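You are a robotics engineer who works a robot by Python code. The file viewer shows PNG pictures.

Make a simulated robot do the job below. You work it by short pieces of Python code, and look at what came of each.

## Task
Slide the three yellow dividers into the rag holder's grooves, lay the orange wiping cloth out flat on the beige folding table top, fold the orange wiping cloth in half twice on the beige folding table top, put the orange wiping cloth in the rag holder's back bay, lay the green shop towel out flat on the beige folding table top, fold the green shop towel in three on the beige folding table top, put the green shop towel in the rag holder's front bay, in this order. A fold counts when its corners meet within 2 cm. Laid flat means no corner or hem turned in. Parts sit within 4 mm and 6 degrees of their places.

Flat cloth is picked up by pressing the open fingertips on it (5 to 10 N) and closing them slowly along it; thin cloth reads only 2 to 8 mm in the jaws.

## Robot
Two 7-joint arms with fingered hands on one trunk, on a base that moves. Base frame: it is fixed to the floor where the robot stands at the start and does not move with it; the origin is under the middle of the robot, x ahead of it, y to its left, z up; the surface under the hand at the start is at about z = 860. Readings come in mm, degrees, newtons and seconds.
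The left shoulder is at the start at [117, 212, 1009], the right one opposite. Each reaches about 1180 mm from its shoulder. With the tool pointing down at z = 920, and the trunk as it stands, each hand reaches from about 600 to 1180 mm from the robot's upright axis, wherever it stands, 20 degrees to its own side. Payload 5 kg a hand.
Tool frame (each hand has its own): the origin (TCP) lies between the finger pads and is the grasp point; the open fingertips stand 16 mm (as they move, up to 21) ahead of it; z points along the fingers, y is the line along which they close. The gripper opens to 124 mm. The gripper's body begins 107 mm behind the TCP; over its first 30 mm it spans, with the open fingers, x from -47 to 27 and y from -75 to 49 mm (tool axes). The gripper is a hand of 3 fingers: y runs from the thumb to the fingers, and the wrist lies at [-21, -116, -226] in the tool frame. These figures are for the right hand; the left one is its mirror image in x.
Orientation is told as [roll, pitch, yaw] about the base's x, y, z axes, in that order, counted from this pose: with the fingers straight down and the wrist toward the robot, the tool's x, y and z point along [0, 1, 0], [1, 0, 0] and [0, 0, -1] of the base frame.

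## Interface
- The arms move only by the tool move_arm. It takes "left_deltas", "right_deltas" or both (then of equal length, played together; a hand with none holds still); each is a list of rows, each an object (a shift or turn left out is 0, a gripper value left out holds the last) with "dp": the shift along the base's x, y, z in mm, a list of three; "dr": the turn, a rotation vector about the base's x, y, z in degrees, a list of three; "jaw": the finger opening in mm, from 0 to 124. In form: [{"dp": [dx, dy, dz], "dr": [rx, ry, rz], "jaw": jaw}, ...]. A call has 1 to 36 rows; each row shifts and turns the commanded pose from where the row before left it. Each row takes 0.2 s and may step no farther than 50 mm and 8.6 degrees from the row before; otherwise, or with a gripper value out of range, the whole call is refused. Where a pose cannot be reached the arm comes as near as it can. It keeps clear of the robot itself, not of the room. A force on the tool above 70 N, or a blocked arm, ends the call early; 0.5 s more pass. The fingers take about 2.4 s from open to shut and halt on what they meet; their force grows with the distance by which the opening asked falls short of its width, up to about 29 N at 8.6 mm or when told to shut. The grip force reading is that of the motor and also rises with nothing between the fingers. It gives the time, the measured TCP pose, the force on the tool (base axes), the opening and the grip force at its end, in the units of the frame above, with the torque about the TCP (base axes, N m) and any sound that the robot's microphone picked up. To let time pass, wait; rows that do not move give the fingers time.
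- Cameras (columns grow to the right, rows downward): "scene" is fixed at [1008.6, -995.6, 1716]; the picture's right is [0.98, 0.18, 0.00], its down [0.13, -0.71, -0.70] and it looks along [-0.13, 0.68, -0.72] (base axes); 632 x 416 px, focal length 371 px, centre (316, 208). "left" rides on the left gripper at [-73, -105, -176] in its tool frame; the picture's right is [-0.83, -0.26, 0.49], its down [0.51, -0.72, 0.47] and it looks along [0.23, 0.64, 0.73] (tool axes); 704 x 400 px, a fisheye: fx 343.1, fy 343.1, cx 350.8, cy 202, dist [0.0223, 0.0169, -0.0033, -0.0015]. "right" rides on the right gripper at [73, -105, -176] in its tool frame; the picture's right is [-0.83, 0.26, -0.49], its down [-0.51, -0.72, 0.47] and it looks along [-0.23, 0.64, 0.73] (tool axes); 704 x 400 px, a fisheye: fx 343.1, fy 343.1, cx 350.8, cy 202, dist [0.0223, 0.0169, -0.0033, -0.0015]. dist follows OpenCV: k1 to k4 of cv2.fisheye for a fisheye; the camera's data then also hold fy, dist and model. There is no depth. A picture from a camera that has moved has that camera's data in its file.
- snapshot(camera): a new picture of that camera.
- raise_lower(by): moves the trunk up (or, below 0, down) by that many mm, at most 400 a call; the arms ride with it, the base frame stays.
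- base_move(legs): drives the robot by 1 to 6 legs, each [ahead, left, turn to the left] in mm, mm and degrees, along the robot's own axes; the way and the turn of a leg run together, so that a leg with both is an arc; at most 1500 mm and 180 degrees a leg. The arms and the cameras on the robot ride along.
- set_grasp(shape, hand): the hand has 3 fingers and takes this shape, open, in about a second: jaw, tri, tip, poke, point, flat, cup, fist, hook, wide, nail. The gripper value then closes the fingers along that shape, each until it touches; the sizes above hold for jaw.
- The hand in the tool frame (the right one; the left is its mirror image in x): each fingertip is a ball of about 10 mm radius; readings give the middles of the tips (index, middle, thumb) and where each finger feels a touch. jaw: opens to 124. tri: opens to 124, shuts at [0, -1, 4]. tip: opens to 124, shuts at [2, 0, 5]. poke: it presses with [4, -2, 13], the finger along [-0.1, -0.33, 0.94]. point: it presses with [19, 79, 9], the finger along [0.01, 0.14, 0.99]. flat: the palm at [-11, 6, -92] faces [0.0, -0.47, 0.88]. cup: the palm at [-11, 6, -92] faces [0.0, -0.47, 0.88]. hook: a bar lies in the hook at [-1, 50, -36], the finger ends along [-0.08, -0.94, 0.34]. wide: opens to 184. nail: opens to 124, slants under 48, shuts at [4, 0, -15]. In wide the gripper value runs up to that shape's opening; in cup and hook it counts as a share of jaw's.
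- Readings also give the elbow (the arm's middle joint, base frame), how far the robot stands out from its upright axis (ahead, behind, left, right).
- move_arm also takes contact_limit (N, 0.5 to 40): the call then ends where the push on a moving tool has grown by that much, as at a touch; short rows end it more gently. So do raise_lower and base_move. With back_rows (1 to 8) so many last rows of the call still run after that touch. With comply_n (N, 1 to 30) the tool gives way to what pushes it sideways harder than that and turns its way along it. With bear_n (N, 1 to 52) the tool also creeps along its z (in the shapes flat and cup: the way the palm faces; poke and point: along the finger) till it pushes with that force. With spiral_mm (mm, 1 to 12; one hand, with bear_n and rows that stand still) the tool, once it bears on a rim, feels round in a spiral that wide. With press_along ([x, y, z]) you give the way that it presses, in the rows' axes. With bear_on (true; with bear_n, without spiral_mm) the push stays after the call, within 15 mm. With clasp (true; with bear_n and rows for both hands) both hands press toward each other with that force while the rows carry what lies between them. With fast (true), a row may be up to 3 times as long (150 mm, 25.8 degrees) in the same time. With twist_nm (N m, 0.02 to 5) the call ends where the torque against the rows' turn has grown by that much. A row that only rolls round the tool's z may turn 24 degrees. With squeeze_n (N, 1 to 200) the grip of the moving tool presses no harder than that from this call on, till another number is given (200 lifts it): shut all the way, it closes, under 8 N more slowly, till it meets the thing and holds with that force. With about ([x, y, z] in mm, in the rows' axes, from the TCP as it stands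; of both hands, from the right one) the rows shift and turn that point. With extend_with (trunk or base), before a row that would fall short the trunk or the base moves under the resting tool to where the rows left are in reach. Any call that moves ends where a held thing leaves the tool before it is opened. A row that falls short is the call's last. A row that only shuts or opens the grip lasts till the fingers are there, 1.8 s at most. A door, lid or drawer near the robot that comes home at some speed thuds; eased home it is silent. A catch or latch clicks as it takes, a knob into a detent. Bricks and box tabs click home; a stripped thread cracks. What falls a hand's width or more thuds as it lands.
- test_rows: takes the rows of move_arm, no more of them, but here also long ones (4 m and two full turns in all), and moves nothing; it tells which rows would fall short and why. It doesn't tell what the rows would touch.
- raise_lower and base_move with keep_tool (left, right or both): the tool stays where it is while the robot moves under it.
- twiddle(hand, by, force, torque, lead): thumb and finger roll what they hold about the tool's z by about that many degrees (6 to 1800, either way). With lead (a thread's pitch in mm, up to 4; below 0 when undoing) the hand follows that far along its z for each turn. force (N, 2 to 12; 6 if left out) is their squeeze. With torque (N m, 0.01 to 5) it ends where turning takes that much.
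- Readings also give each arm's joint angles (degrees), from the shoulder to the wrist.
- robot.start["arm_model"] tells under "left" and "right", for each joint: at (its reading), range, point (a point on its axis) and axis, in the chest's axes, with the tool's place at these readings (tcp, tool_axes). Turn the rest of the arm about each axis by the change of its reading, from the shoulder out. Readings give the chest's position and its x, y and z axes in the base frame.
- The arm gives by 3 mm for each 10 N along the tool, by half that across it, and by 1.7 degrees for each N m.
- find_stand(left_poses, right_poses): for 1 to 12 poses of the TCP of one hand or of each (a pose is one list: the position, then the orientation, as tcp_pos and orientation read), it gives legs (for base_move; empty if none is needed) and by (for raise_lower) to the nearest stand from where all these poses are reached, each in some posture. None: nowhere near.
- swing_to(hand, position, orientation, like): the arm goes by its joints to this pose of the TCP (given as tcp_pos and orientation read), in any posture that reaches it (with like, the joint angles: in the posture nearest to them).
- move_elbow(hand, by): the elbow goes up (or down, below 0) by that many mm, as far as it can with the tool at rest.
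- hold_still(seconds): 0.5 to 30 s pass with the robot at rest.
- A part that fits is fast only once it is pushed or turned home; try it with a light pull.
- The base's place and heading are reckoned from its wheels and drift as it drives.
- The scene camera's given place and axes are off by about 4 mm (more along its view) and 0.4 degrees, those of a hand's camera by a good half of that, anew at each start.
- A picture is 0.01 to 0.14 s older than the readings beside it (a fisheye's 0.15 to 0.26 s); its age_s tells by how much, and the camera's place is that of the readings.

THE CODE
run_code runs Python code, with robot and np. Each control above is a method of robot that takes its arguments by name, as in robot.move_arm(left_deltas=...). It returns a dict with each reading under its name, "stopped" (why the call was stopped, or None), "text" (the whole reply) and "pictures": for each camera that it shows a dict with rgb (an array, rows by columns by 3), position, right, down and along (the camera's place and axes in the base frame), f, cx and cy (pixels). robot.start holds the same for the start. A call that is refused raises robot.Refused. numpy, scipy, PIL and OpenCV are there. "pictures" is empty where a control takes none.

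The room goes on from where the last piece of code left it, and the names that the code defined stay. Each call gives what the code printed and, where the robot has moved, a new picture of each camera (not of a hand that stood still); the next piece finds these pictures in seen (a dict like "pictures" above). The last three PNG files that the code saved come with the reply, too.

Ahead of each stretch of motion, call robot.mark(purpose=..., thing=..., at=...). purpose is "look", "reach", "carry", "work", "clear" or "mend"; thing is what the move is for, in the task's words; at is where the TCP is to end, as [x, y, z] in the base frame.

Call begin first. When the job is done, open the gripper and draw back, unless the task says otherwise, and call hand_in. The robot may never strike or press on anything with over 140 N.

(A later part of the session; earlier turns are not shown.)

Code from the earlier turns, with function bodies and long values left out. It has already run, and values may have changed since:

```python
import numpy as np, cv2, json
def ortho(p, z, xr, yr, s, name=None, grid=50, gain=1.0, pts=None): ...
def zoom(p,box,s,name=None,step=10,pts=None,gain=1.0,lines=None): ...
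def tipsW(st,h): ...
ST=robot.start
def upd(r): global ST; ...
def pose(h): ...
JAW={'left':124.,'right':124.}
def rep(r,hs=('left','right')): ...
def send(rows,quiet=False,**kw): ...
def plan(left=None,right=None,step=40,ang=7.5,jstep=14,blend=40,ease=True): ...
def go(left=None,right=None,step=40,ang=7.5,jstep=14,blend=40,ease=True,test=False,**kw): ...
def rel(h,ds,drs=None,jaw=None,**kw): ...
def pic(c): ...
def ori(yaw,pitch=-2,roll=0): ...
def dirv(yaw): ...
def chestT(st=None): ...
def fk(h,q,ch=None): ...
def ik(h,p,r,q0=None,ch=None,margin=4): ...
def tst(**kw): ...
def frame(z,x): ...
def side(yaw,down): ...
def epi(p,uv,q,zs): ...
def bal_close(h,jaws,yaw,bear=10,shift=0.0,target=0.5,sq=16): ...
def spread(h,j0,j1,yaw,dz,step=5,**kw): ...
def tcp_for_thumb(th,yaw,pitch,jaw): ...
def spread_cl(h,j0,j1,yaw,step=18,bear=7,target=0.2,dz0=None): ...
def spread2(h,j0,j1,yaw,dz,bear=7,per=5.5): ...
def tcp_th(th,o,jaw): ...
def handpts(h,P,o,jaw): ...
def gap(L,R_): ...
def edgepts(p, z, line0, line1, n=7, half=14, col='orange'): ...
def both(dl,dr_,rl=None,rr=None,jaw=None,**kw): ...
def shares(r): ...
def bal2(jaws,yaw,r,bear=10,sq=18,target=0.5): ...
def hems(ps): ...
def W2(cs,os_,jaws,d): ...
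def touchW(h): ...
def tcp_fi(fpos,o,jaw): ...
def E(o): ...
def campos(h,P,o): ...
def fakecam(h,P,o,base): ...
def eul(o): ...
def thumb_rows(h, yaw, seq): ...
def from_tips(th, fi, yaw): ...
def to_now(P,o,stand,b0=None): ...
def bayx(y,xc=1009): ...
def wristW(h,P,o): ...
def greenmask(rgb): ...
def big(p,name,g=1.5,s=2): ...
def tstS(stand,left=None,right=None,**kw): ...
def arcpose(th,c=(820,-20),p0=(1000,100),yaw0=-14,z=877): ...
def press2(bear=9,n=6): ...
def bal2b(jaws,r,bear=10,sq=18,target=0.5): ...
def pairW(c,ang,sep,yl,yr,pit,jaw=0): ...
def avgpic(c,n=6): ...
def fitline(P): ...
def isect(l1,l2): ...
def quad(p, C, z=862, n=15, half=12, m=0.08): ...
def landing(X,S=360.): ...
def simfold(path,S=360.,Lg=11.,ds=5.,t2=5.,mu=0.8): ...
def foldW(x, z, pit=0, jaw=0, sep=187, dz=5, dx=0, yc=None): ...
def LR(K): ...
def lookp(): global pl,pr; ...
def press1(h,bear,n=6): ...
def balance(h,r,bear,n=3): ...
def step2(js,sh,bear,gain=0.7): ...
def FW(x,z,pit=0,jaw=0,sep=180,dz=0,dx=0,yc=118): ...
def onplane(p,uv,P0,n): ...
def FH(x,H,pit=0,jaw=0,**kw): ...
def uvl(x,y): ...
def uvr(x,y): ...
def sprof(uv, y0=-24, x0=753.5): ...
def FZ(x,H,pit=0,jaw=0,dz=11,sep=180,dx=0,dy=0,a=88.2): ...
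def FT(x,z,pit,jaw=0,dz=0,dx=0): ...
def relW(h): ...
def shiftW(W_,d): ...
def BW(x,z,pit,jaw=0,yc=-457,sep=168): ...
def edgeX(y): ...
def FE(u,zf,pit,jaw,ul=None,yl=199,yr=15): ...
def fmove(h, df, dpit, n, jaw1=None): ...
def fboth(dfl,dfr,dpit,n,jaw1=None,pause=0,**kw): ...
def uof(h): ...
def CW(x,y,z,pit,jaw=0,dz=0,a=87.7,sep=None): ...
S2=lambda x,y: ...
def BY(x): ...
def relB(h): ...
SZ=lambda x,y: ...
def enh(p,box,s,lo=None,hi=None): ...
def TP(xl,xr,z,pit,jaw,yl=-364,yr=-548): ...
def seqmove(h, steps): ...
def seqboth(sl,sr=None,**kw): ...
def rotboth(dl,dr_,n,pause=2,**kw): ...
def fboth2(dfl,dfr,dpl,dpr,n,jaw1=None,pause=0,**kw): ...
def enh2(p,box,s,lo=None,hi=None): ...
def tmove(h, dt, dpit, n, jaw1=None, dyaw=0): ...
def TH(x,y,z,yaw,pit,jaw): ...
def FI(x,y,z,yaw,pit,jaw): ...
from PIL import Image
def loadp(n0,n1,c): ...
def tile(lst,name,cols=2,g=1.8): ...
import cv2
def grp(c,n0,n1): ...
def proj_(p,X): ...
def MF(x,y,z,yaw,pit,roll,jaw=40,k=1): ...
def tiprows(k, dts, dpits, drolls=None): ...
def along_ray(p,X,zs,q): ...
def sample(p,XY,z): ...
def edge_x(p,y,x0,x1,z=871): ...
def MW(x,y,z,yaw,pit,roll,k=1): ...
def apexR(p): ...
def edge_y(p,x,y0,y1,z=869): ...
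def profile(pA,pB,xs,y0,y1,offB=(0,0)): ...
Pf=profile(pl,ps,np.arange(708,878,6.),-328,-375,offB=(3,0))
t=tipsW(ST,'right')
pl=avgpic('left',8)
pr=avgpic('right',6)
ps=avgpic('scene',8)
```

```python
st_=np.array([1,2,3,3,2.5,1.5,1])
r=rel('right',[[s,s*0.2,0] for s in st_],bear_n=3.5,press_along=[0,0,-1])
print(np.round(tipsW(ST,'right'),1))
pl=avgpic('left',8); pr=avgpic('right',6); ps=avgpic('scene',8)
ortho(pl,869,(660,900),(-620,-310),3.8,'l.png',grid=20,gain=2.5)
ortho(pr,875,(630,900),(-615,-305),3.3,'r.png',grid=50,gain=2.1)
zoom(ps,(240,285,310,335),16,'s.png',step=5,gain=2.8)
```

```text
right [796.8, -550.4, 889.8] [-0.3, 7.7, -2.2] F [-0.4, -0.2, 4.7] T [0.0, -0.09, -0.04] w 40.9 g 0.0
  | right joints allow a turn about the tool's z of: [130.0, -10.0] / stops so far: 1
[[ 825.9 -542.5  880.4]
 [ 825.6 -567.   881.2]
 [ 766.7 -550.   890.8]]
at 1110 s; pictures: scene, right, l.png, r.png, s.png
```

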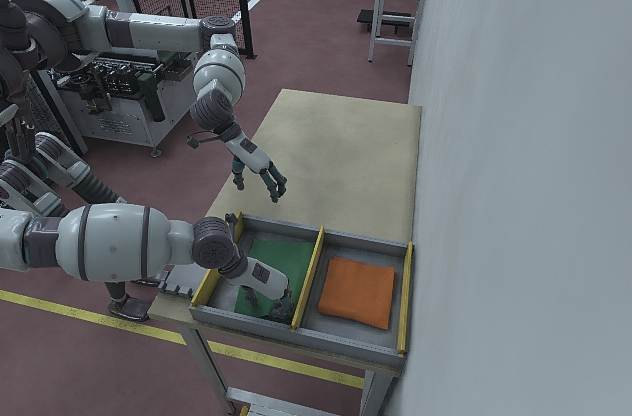

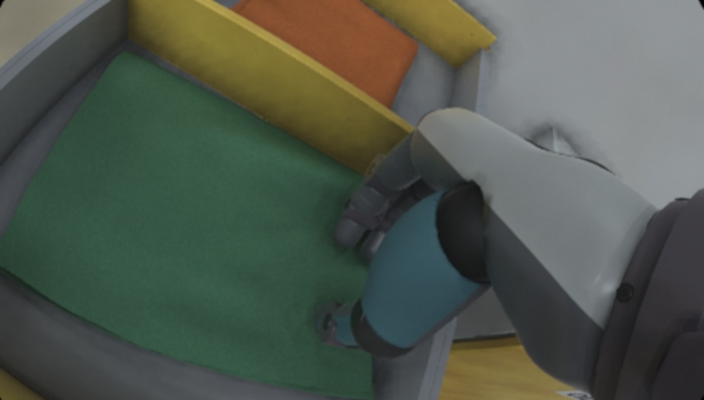

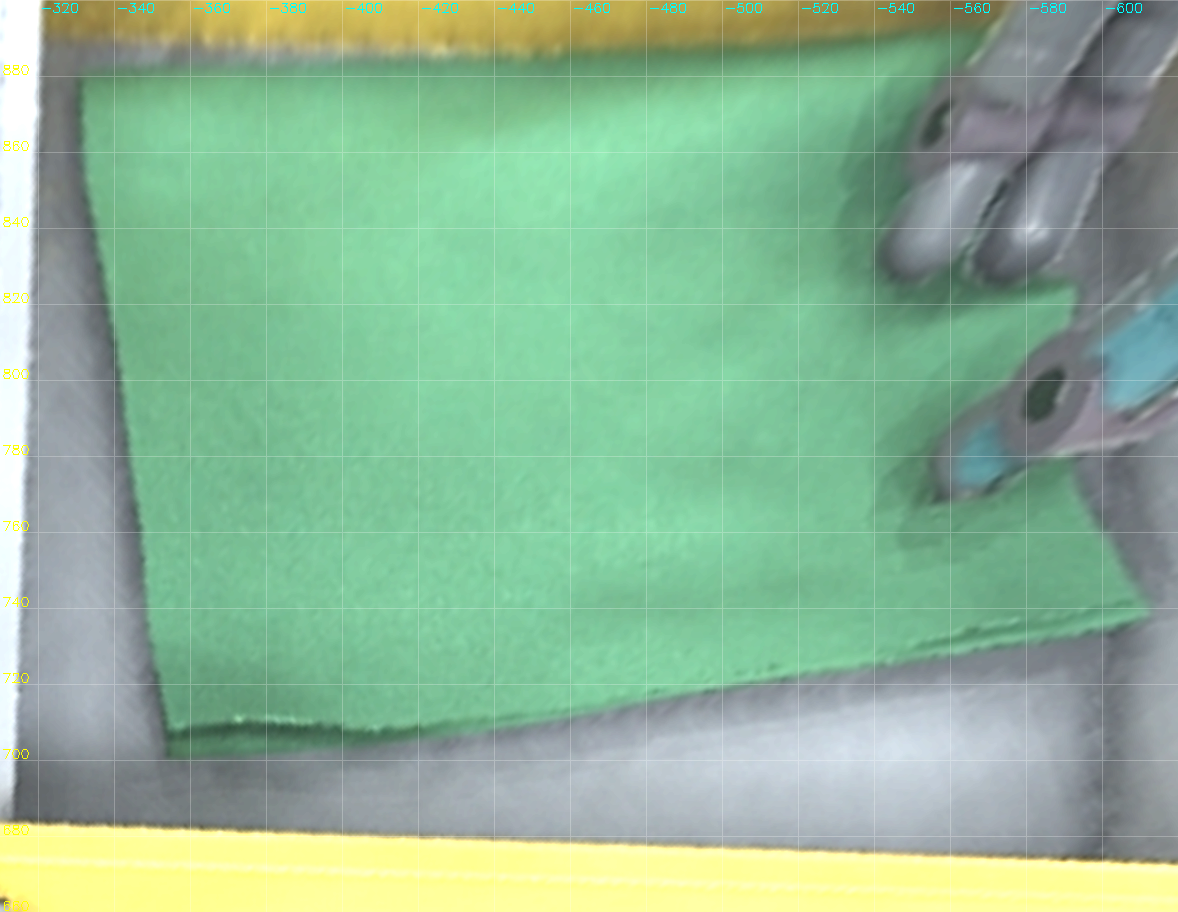

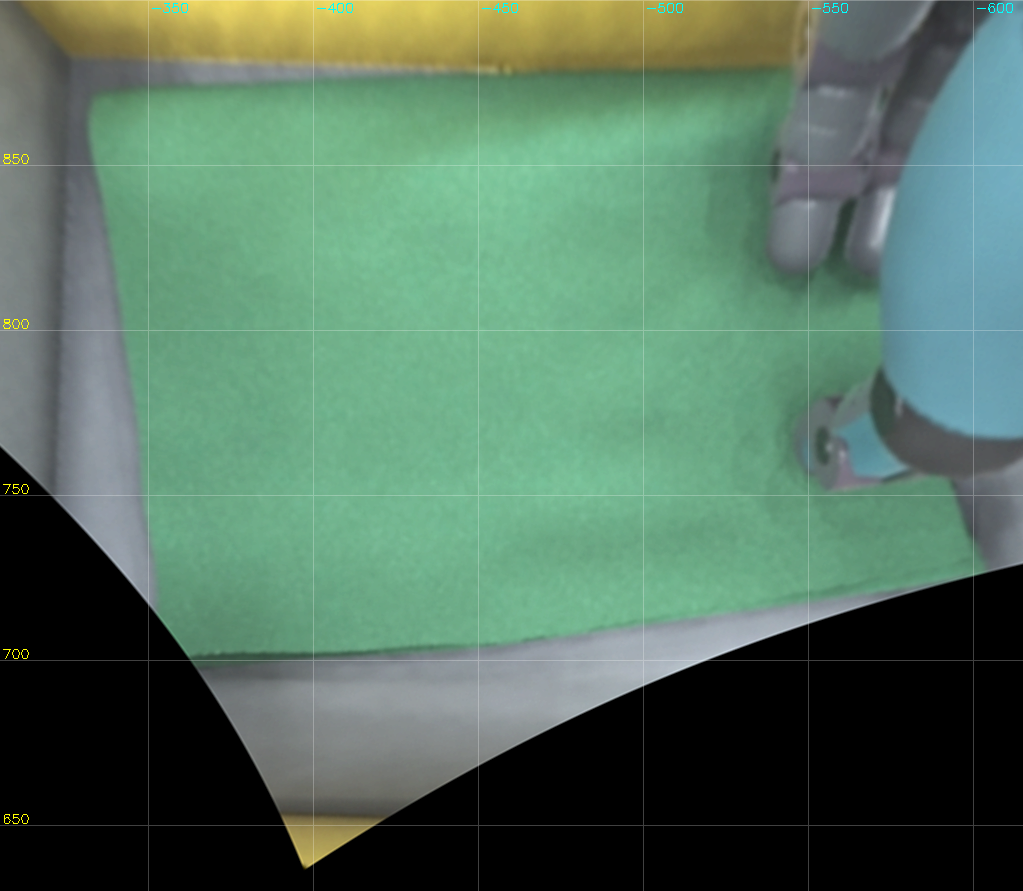

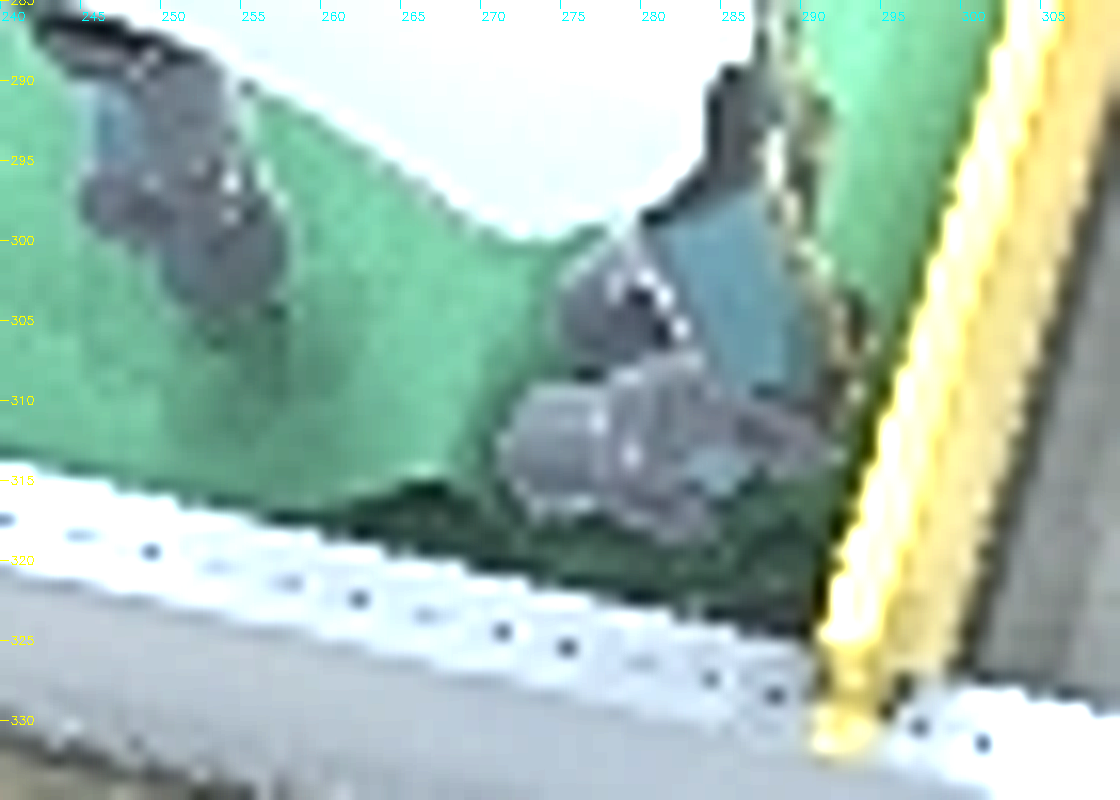

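```python
robot.mark(purpose='look',thing='green shop towel',at=[815,-715,972])
p0_,o0_=pose('right')
r=go(right=[(p0_+[-2,0,14],o0_,40),(p0_+[-6,-6,78],ori(-2,6,0),50),(np.array([812,-715,972.]),ori(-2,4,4),110)],step=26,blend=24)
pr=avgpic('right',16); ps=avgpic('scene',10); pl=avgpic('left',8)
print(pr['position'])
ortho(pr,869.5,(690,900),(-615,-500),5.8,'r.png',grid=20,gain=2.4)
ortho(pl,869,(660,900),(-620,-310),3.8,'l.png',grid=20,gain=2.5)
zoom(ps,(215,215,325,335),9,'s.png',step=10,gain=2.3)
```

```text
right [813.0, -717.5, 970.7] [3.8, 4.3, -1.8] F [-0.1, 0.4, -0.4] T [0.01, -0.03, 0.0] w 104.9 g 0.0
  | right joints allow a turn about the tool's z of: [120.0, 0.0] / stops so far: 1
[ 721.8 -654.4 1159.4]
at 1112 s; pictures: scene, right, r.png, l.png, s.png
```

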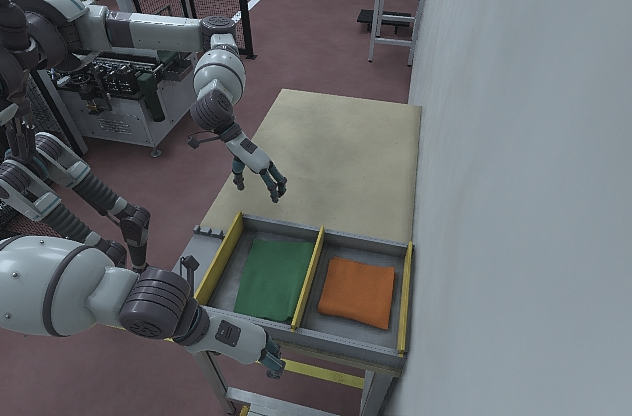

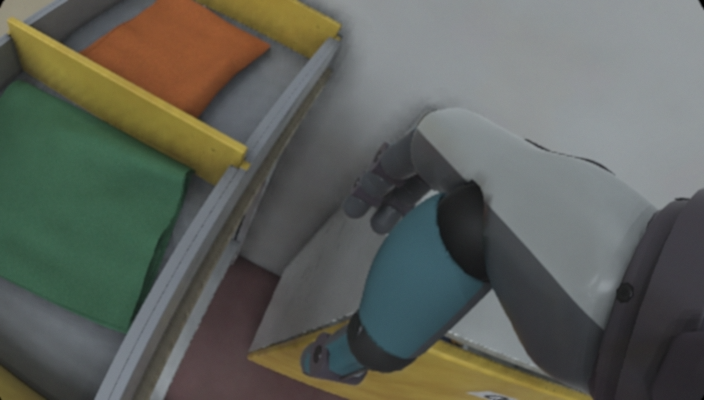

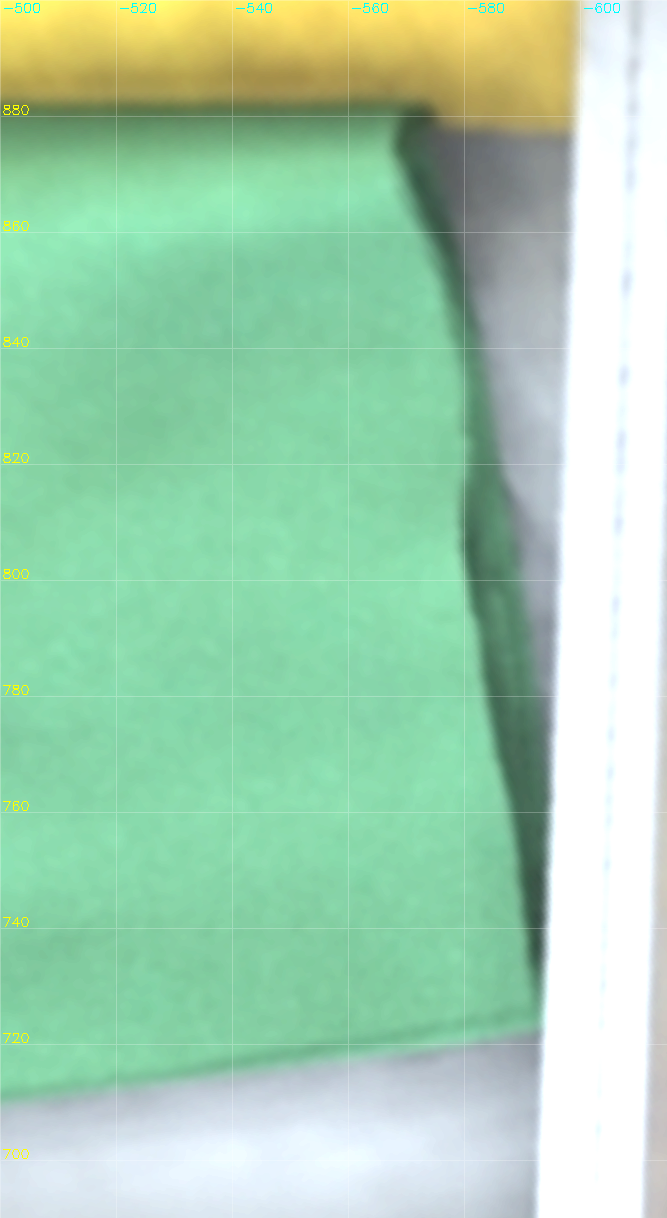

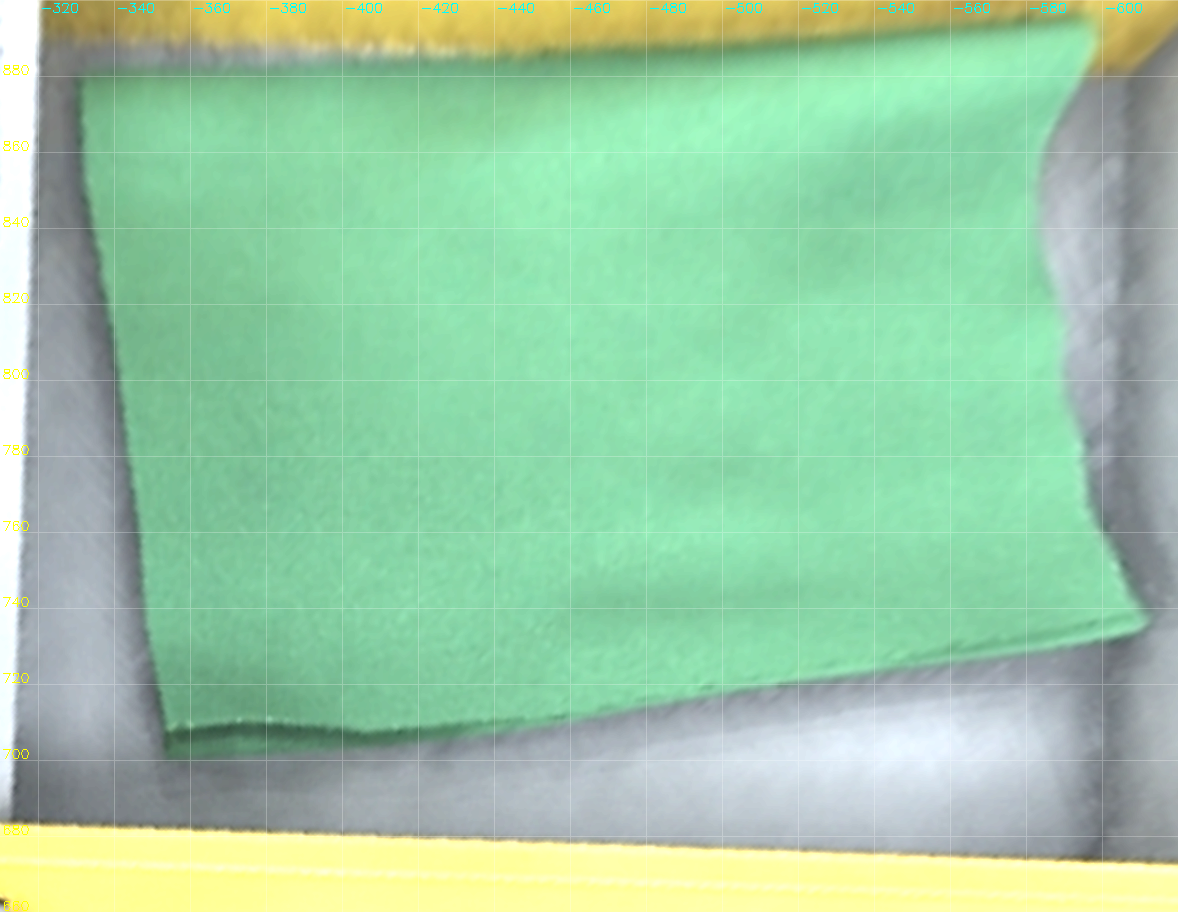

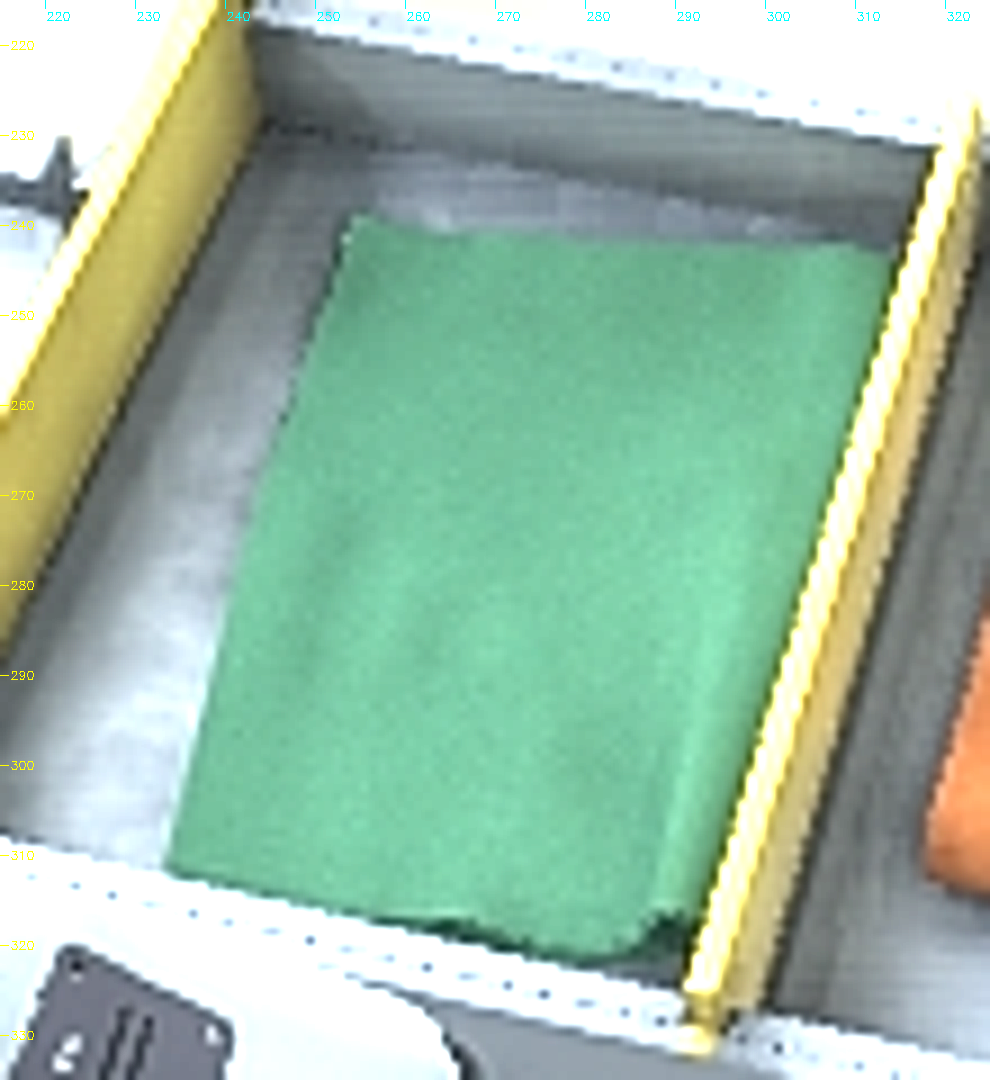

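```python
pr=avgpic('right',30); ps=avgpic('scene',24); prS=pr; psS=ps
ortho(pr,869.5,(790,890),(-600,-555),12,'r.png',grid=10,gain=3.6)
zoom(ps,(250,305,300,330),24,'s.png',step=5,gain=4)
```

```text
at 1112 s; pictures: r.png, s.png
```

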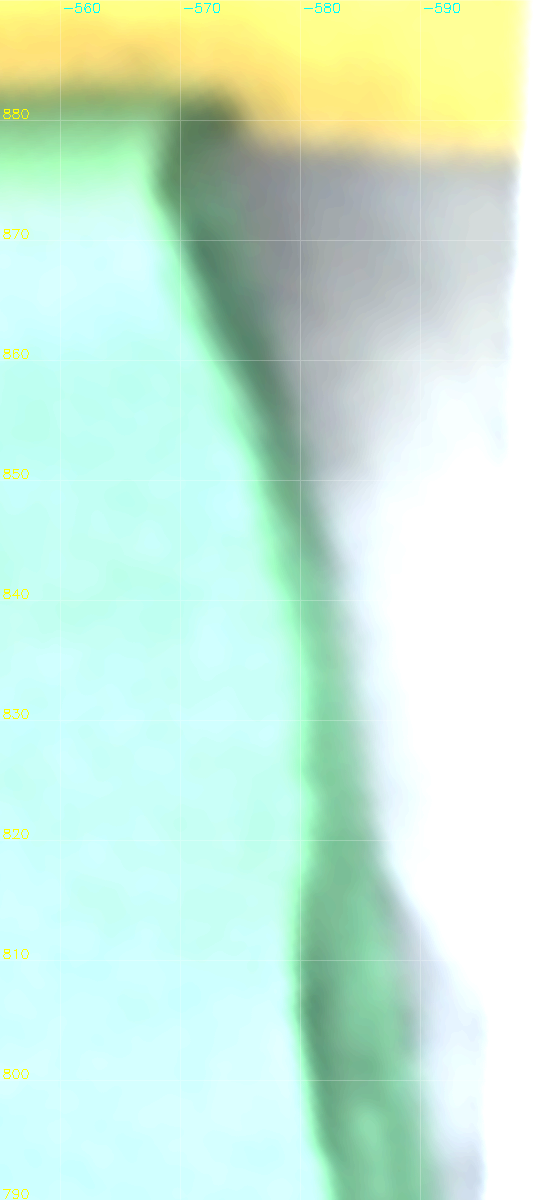

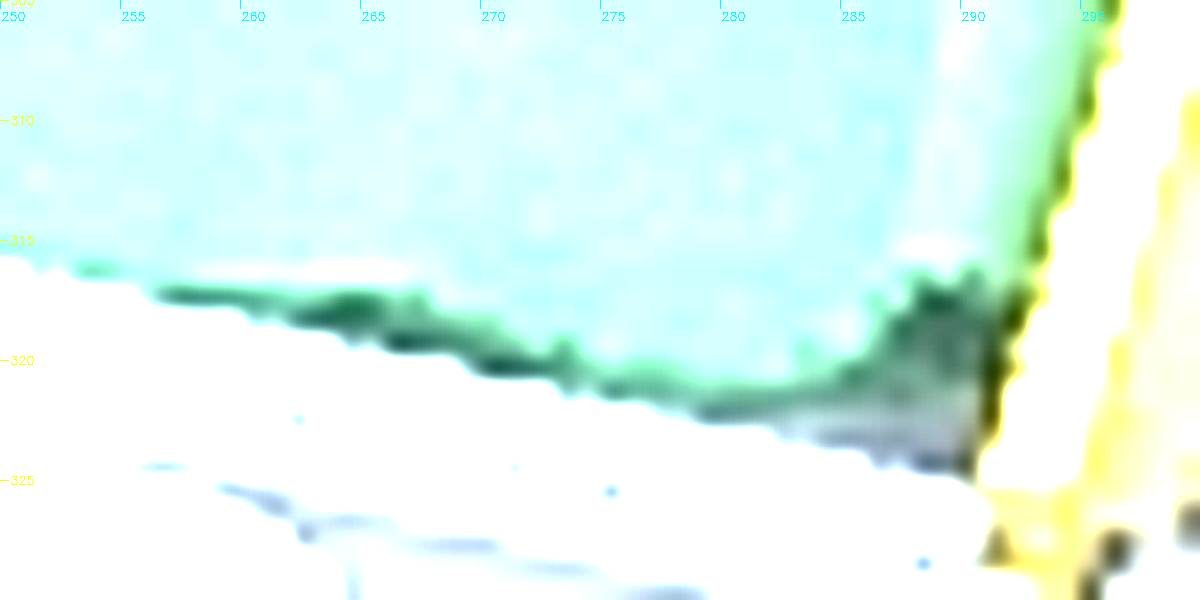

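```python
robot.mark(purpose='mend',thing='green shop towel',at=[793,-580,915])
r=robot.set_grasp(shape='point',hand='right'); upd(r); rep(r,('right',))
pR_,oR_=pose('right'); tlP=oR_.inv().apply(tipsW(ST,'right')-pR_); print(np.round(tlP,1)); print(r['right_fingertips'], r['right_width'], JAW)
pr=avgpic('right',3); ps=avgpic('scene',6)
big(pr,'r.png',1.8,2); zoom(ps,(170,300,310,400),8,'s.png',step=10,gain=1.8)
```

```text
right [812.8, -717.8, 970.6] [3.8, 4.3, -1.8] F [0.2, -0.1, 0.1] T [0.0, -0.01, 0.02] w 0.1 g 0.1
  | stops so far: 1
[[ 80.2  19.2   1.5]
 [-11.2 -14.5  61.9]
 [ 40.5  23.8  34. ]]
[[19.2, 80.2, -1.5], [-14.5, -11.2, -61.9], [23.8, 40.5, -34.0]] 0.1 {'left': 96.0, 'right': 110.0}
at 1114 s; pictures: scene, right, r.png, s.png
```

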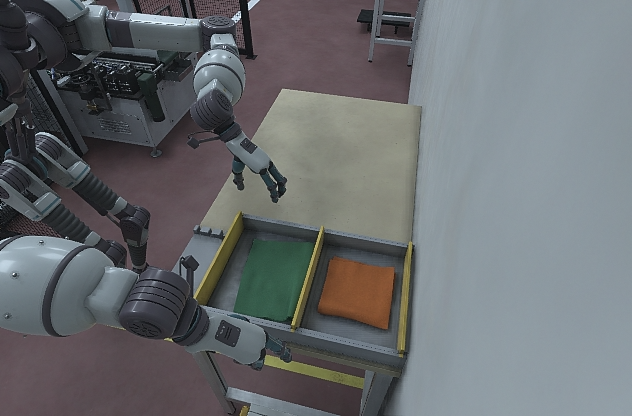

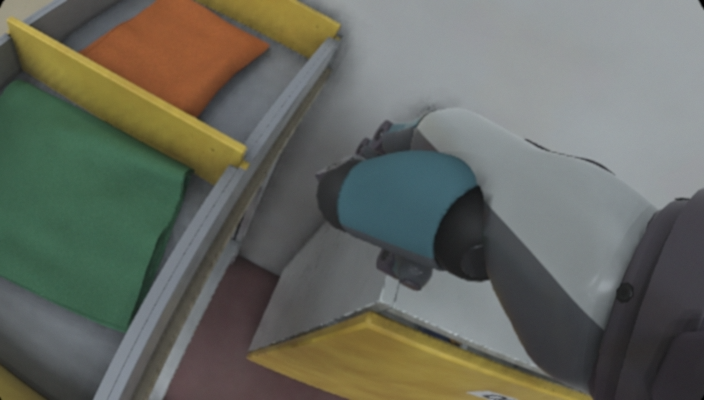

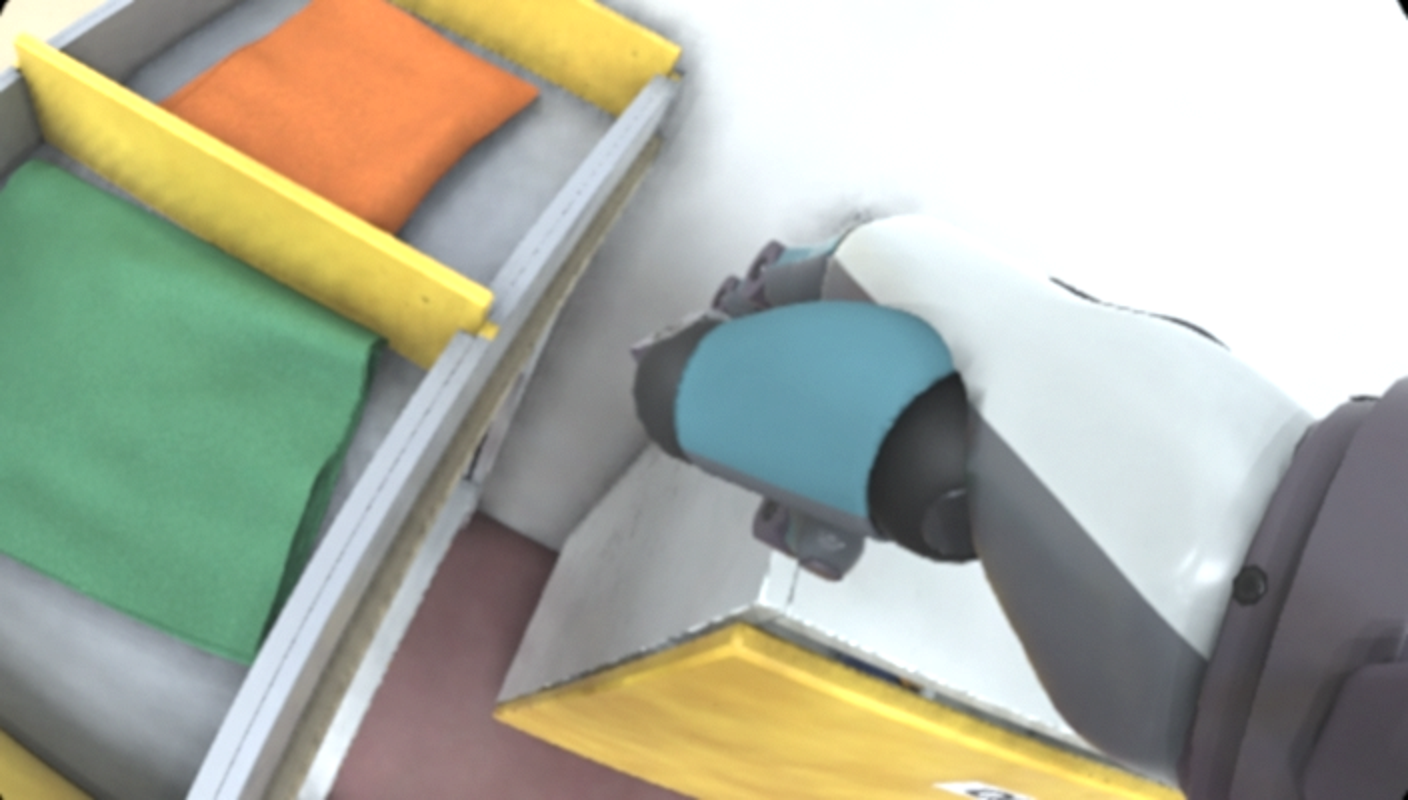

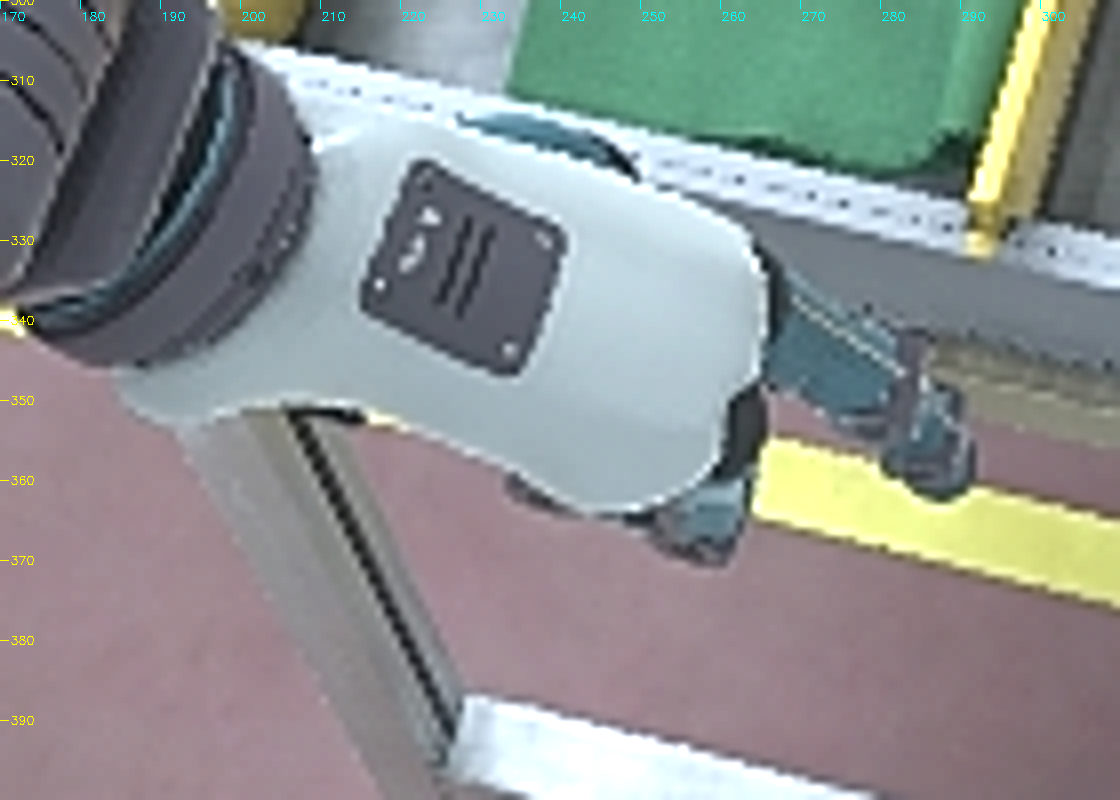

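```python
def PT(x,y,z,yaw=-2,pit=2,roll=-12):
    o=ori(yaw,pit,roll); return (np.array([x,y,z],float)-o.apply(tlP[0]),o,110)
def goN(W,step=28,blend=20,**kw):
    rows=plan(None,W,step,7.5,14,blend,True)
    for row in rows['right_deltas']: row.pop('jaw',None)
    return send(rows,**kw)
w=PT(868.5,-557,881); print(np.round(w[0],1),np.round(w[0]+w[1].apply(tlP),1))
r=tst(right=[PT(875,-600,975,-2,3,-5),PT(868.5,-557,955),PT(868.5,-557,882),PT(735,-560,885)])
if 'every row' in r['text']:
    r=goN([PT(873,-590,972,-2,3,-7),PT(868,-557,955),PT(868,-557,925)])
    t=tipsW(ST,'right')[0]; print(np.round(t,1))
    path_=np.array([t,[868.5,-557,915],[868.5,-557,907],[868.5,-557,901]])
    r=rel('right',np.diff(path_,axis=0),contact_limit=2.5)
    print(np.round(tipsW(ST,'right'),1))
    pl=avgpic('left',8); ps=avgpic('scene',8); pr=avgpic('right',4)
    ortho(pl,869,(660,920),(-620,-310),3.8,'l.png',grid=20,gain=2.5)
    zoom(ps,(225,265,315,335),13,'s.png',step=5,gain=2.6)
```

```text
[ 787.8 -573.3  886.3] [[ 868.5 -557.   881. ]
 [ 778.8 -574.3  950.2]
 [ 830.3 -544.4  913.2]]
10 rows: every row is in reach
right [787.3, -570.0, 928.2] [-11.8, 1.9, -2.1] F [0.7, 0.0, -0.5] T [-0.01, -0.04, -0.01] w 118.8 g 0.0
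  | right joints allow a turn about the tool's z of: [150.0, -20.0] / stops so far: 1
[ 864.9 -553.8  922.4]
right [792.1, -574.2, 908.3] [-11.8, 1.9, -2.1] F [0.9, 0.6, 0.3] T [-0.02, 0.02, 0.01] w 118.8 g 0.0
  | right joints allow a turn about the tool's z of: [150.0, -20.0] / stops so far: 1
[[ 869.7 -558.   902.5]
 [ 785.9 -572.9  978.2]
 [ 832.3 -546.8  933.9]]
at 1117 s; pictures: scene, right, l.png, s.png
```

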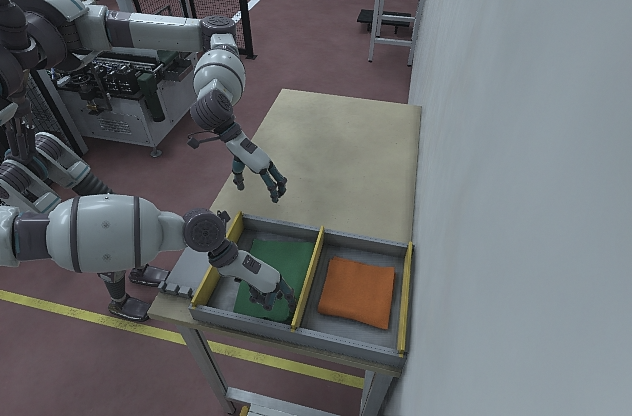

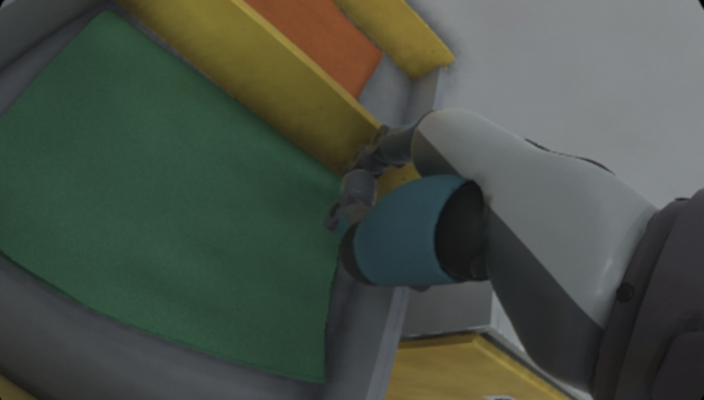

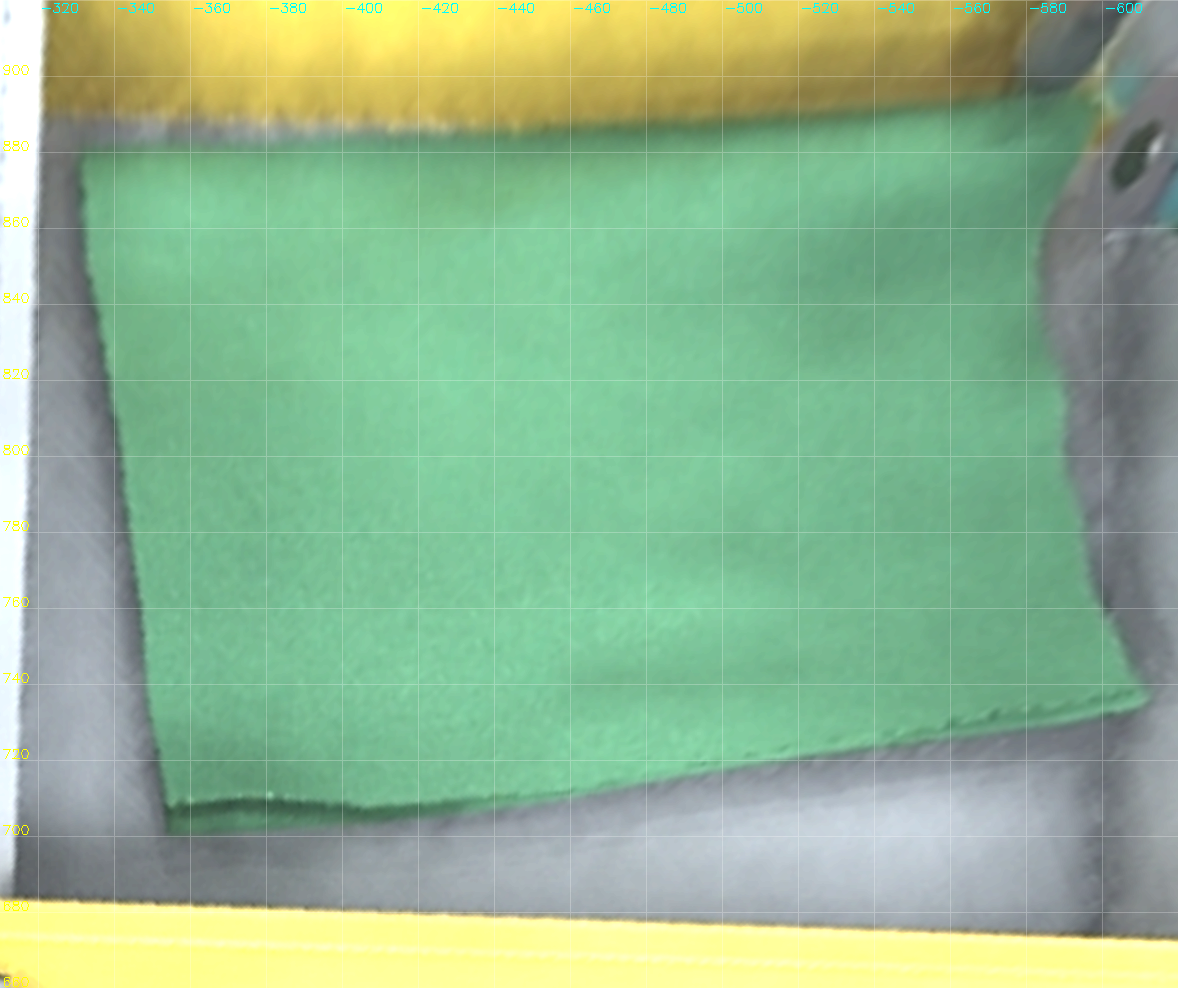

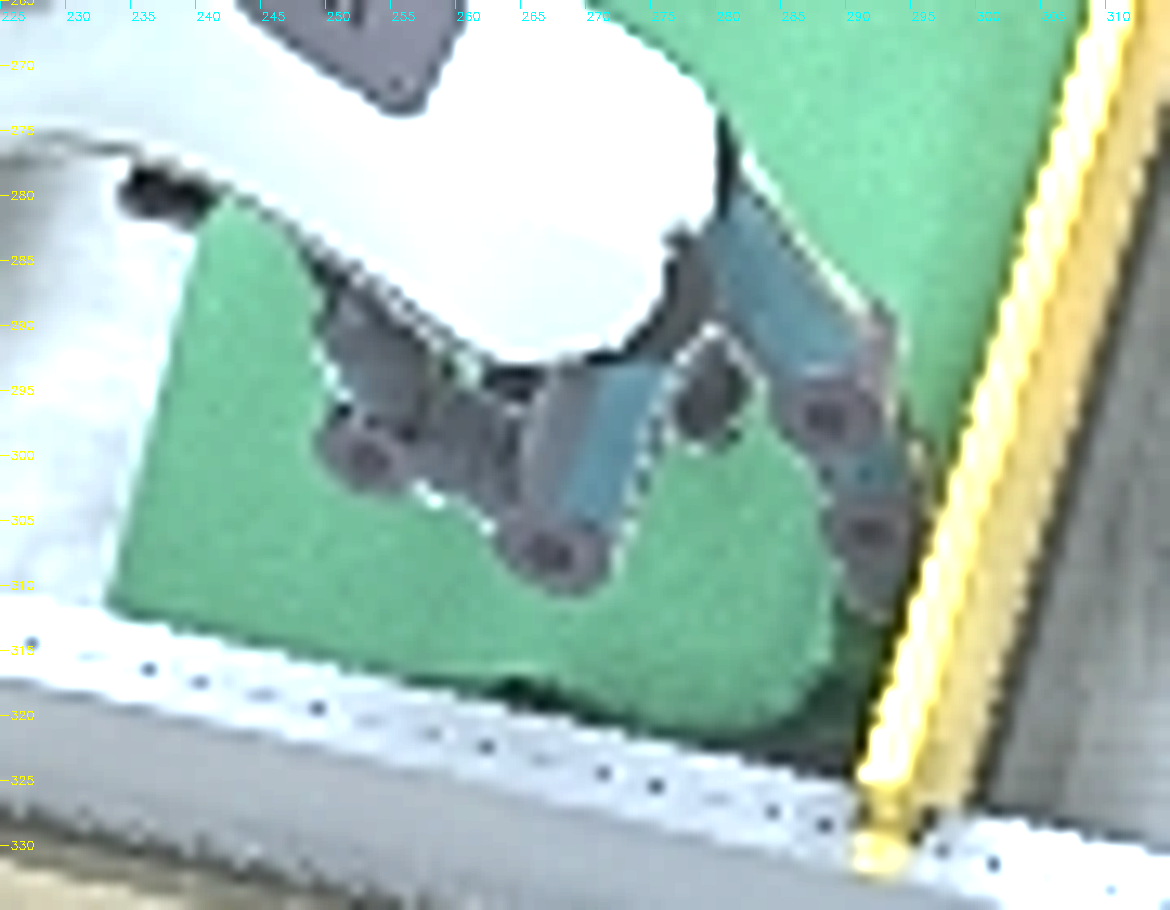

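```python
robot.mark(purpose='mend',thing='green shop towel',at=[660,-576,890])
t=tipsW(ST,'right')[0]
path_=np.array([t,[869.3,-558,897],[868.3,-558,892],[866.5,-558,888],[864,-558,885.3],[860,-558,884.2],[855,-558,884],[850,-558,884]])
r=rel('right',np.diff(path_,axis=0),contact_limit=3)
print(np.round(tipsW(ST,'right'),1))
pl=avgpic('left',8); ps=avgpic('scene',8); pr=avgpic('right',4)
ortho(pl,869,(660,920),(-620,-310),3.8,'l.png',grid=20,gain=2.5)
zoom(ps,(225,265,315,335),13,'s.png',step=5,gain=2.6)
```

```text
right [770.7, -574.9, 890.9] [-11.8, 1.9, -2.1] F [-1.1, -0.1, -0.2] T [0.01, 0.01, 0.01] w 118.8 g 0.0
  | right joints allow a turn about the tool's z of: [160.0, -20.0] / stops so far: 1
[[ 848.3 -558.7  885.1]
 [ 764.5 -573.6  960.8]
 [ 810.9 -547.5  916.5]]
at 1120 s; pictures: scene, right, l.png, s.png
```

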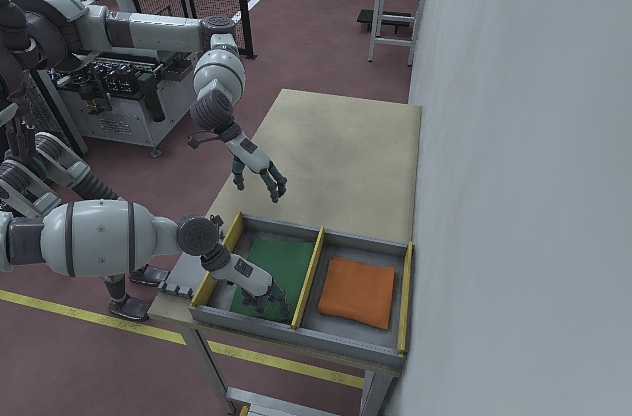

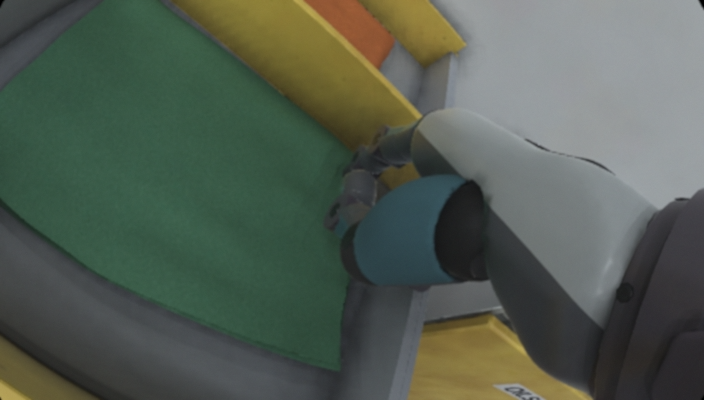

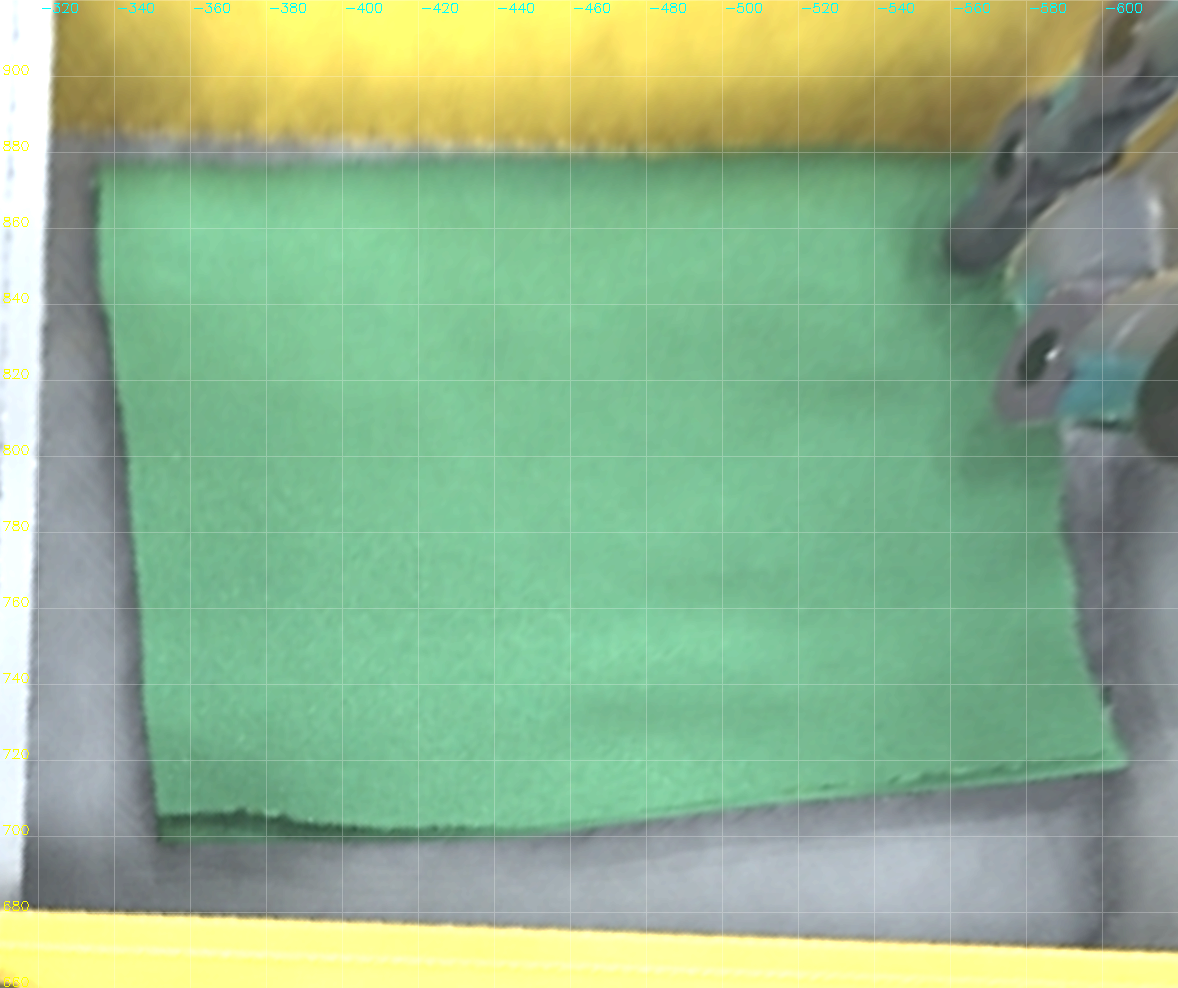

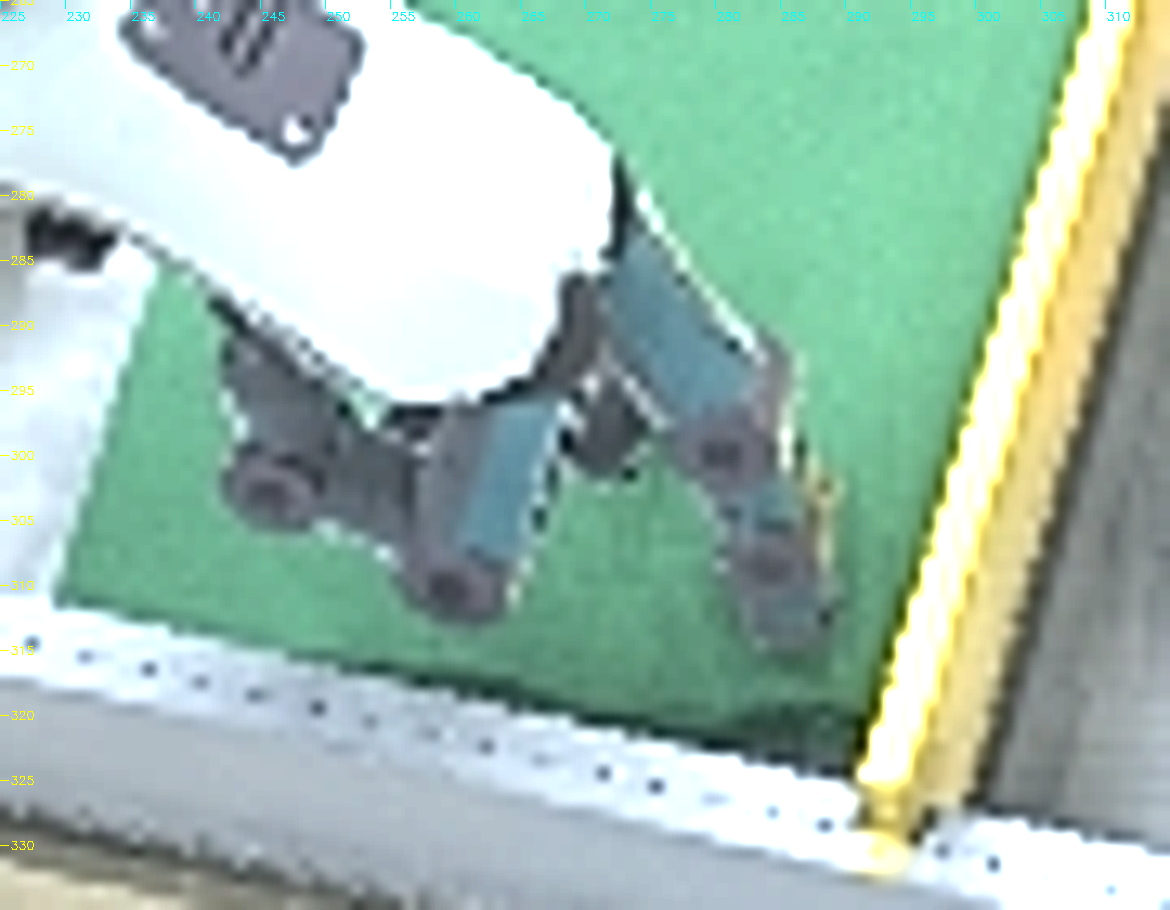

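```python
pA=loadp(2132,2150,'left'); pB_=loadp(2132,2150,'right')
def crop(p,box,s,g=2.6):
    x0,y0,x1,y1=box
    return cv2.resize(np.clip(p['rgb'][y0:y1,x0:x1].astype(float)*g,0,255).astype(np.uint8),None,fx=s,fy=s,interpolation=cv2.INTER_CUBIC)
Image.fromarray(crop(pA,(320,50,680,380),3.6)).save('a.png')
Image.fromarray(crop(pB_,(20,50,400,390),3.4)).save('b.png')
print(pA['position'],pB_['position'])
```

```text
[ 708.9 -433.5 1253.5] [ 707.2 -472.4 1253.8]
at 1120 s; pictures: a.png, b.png
```

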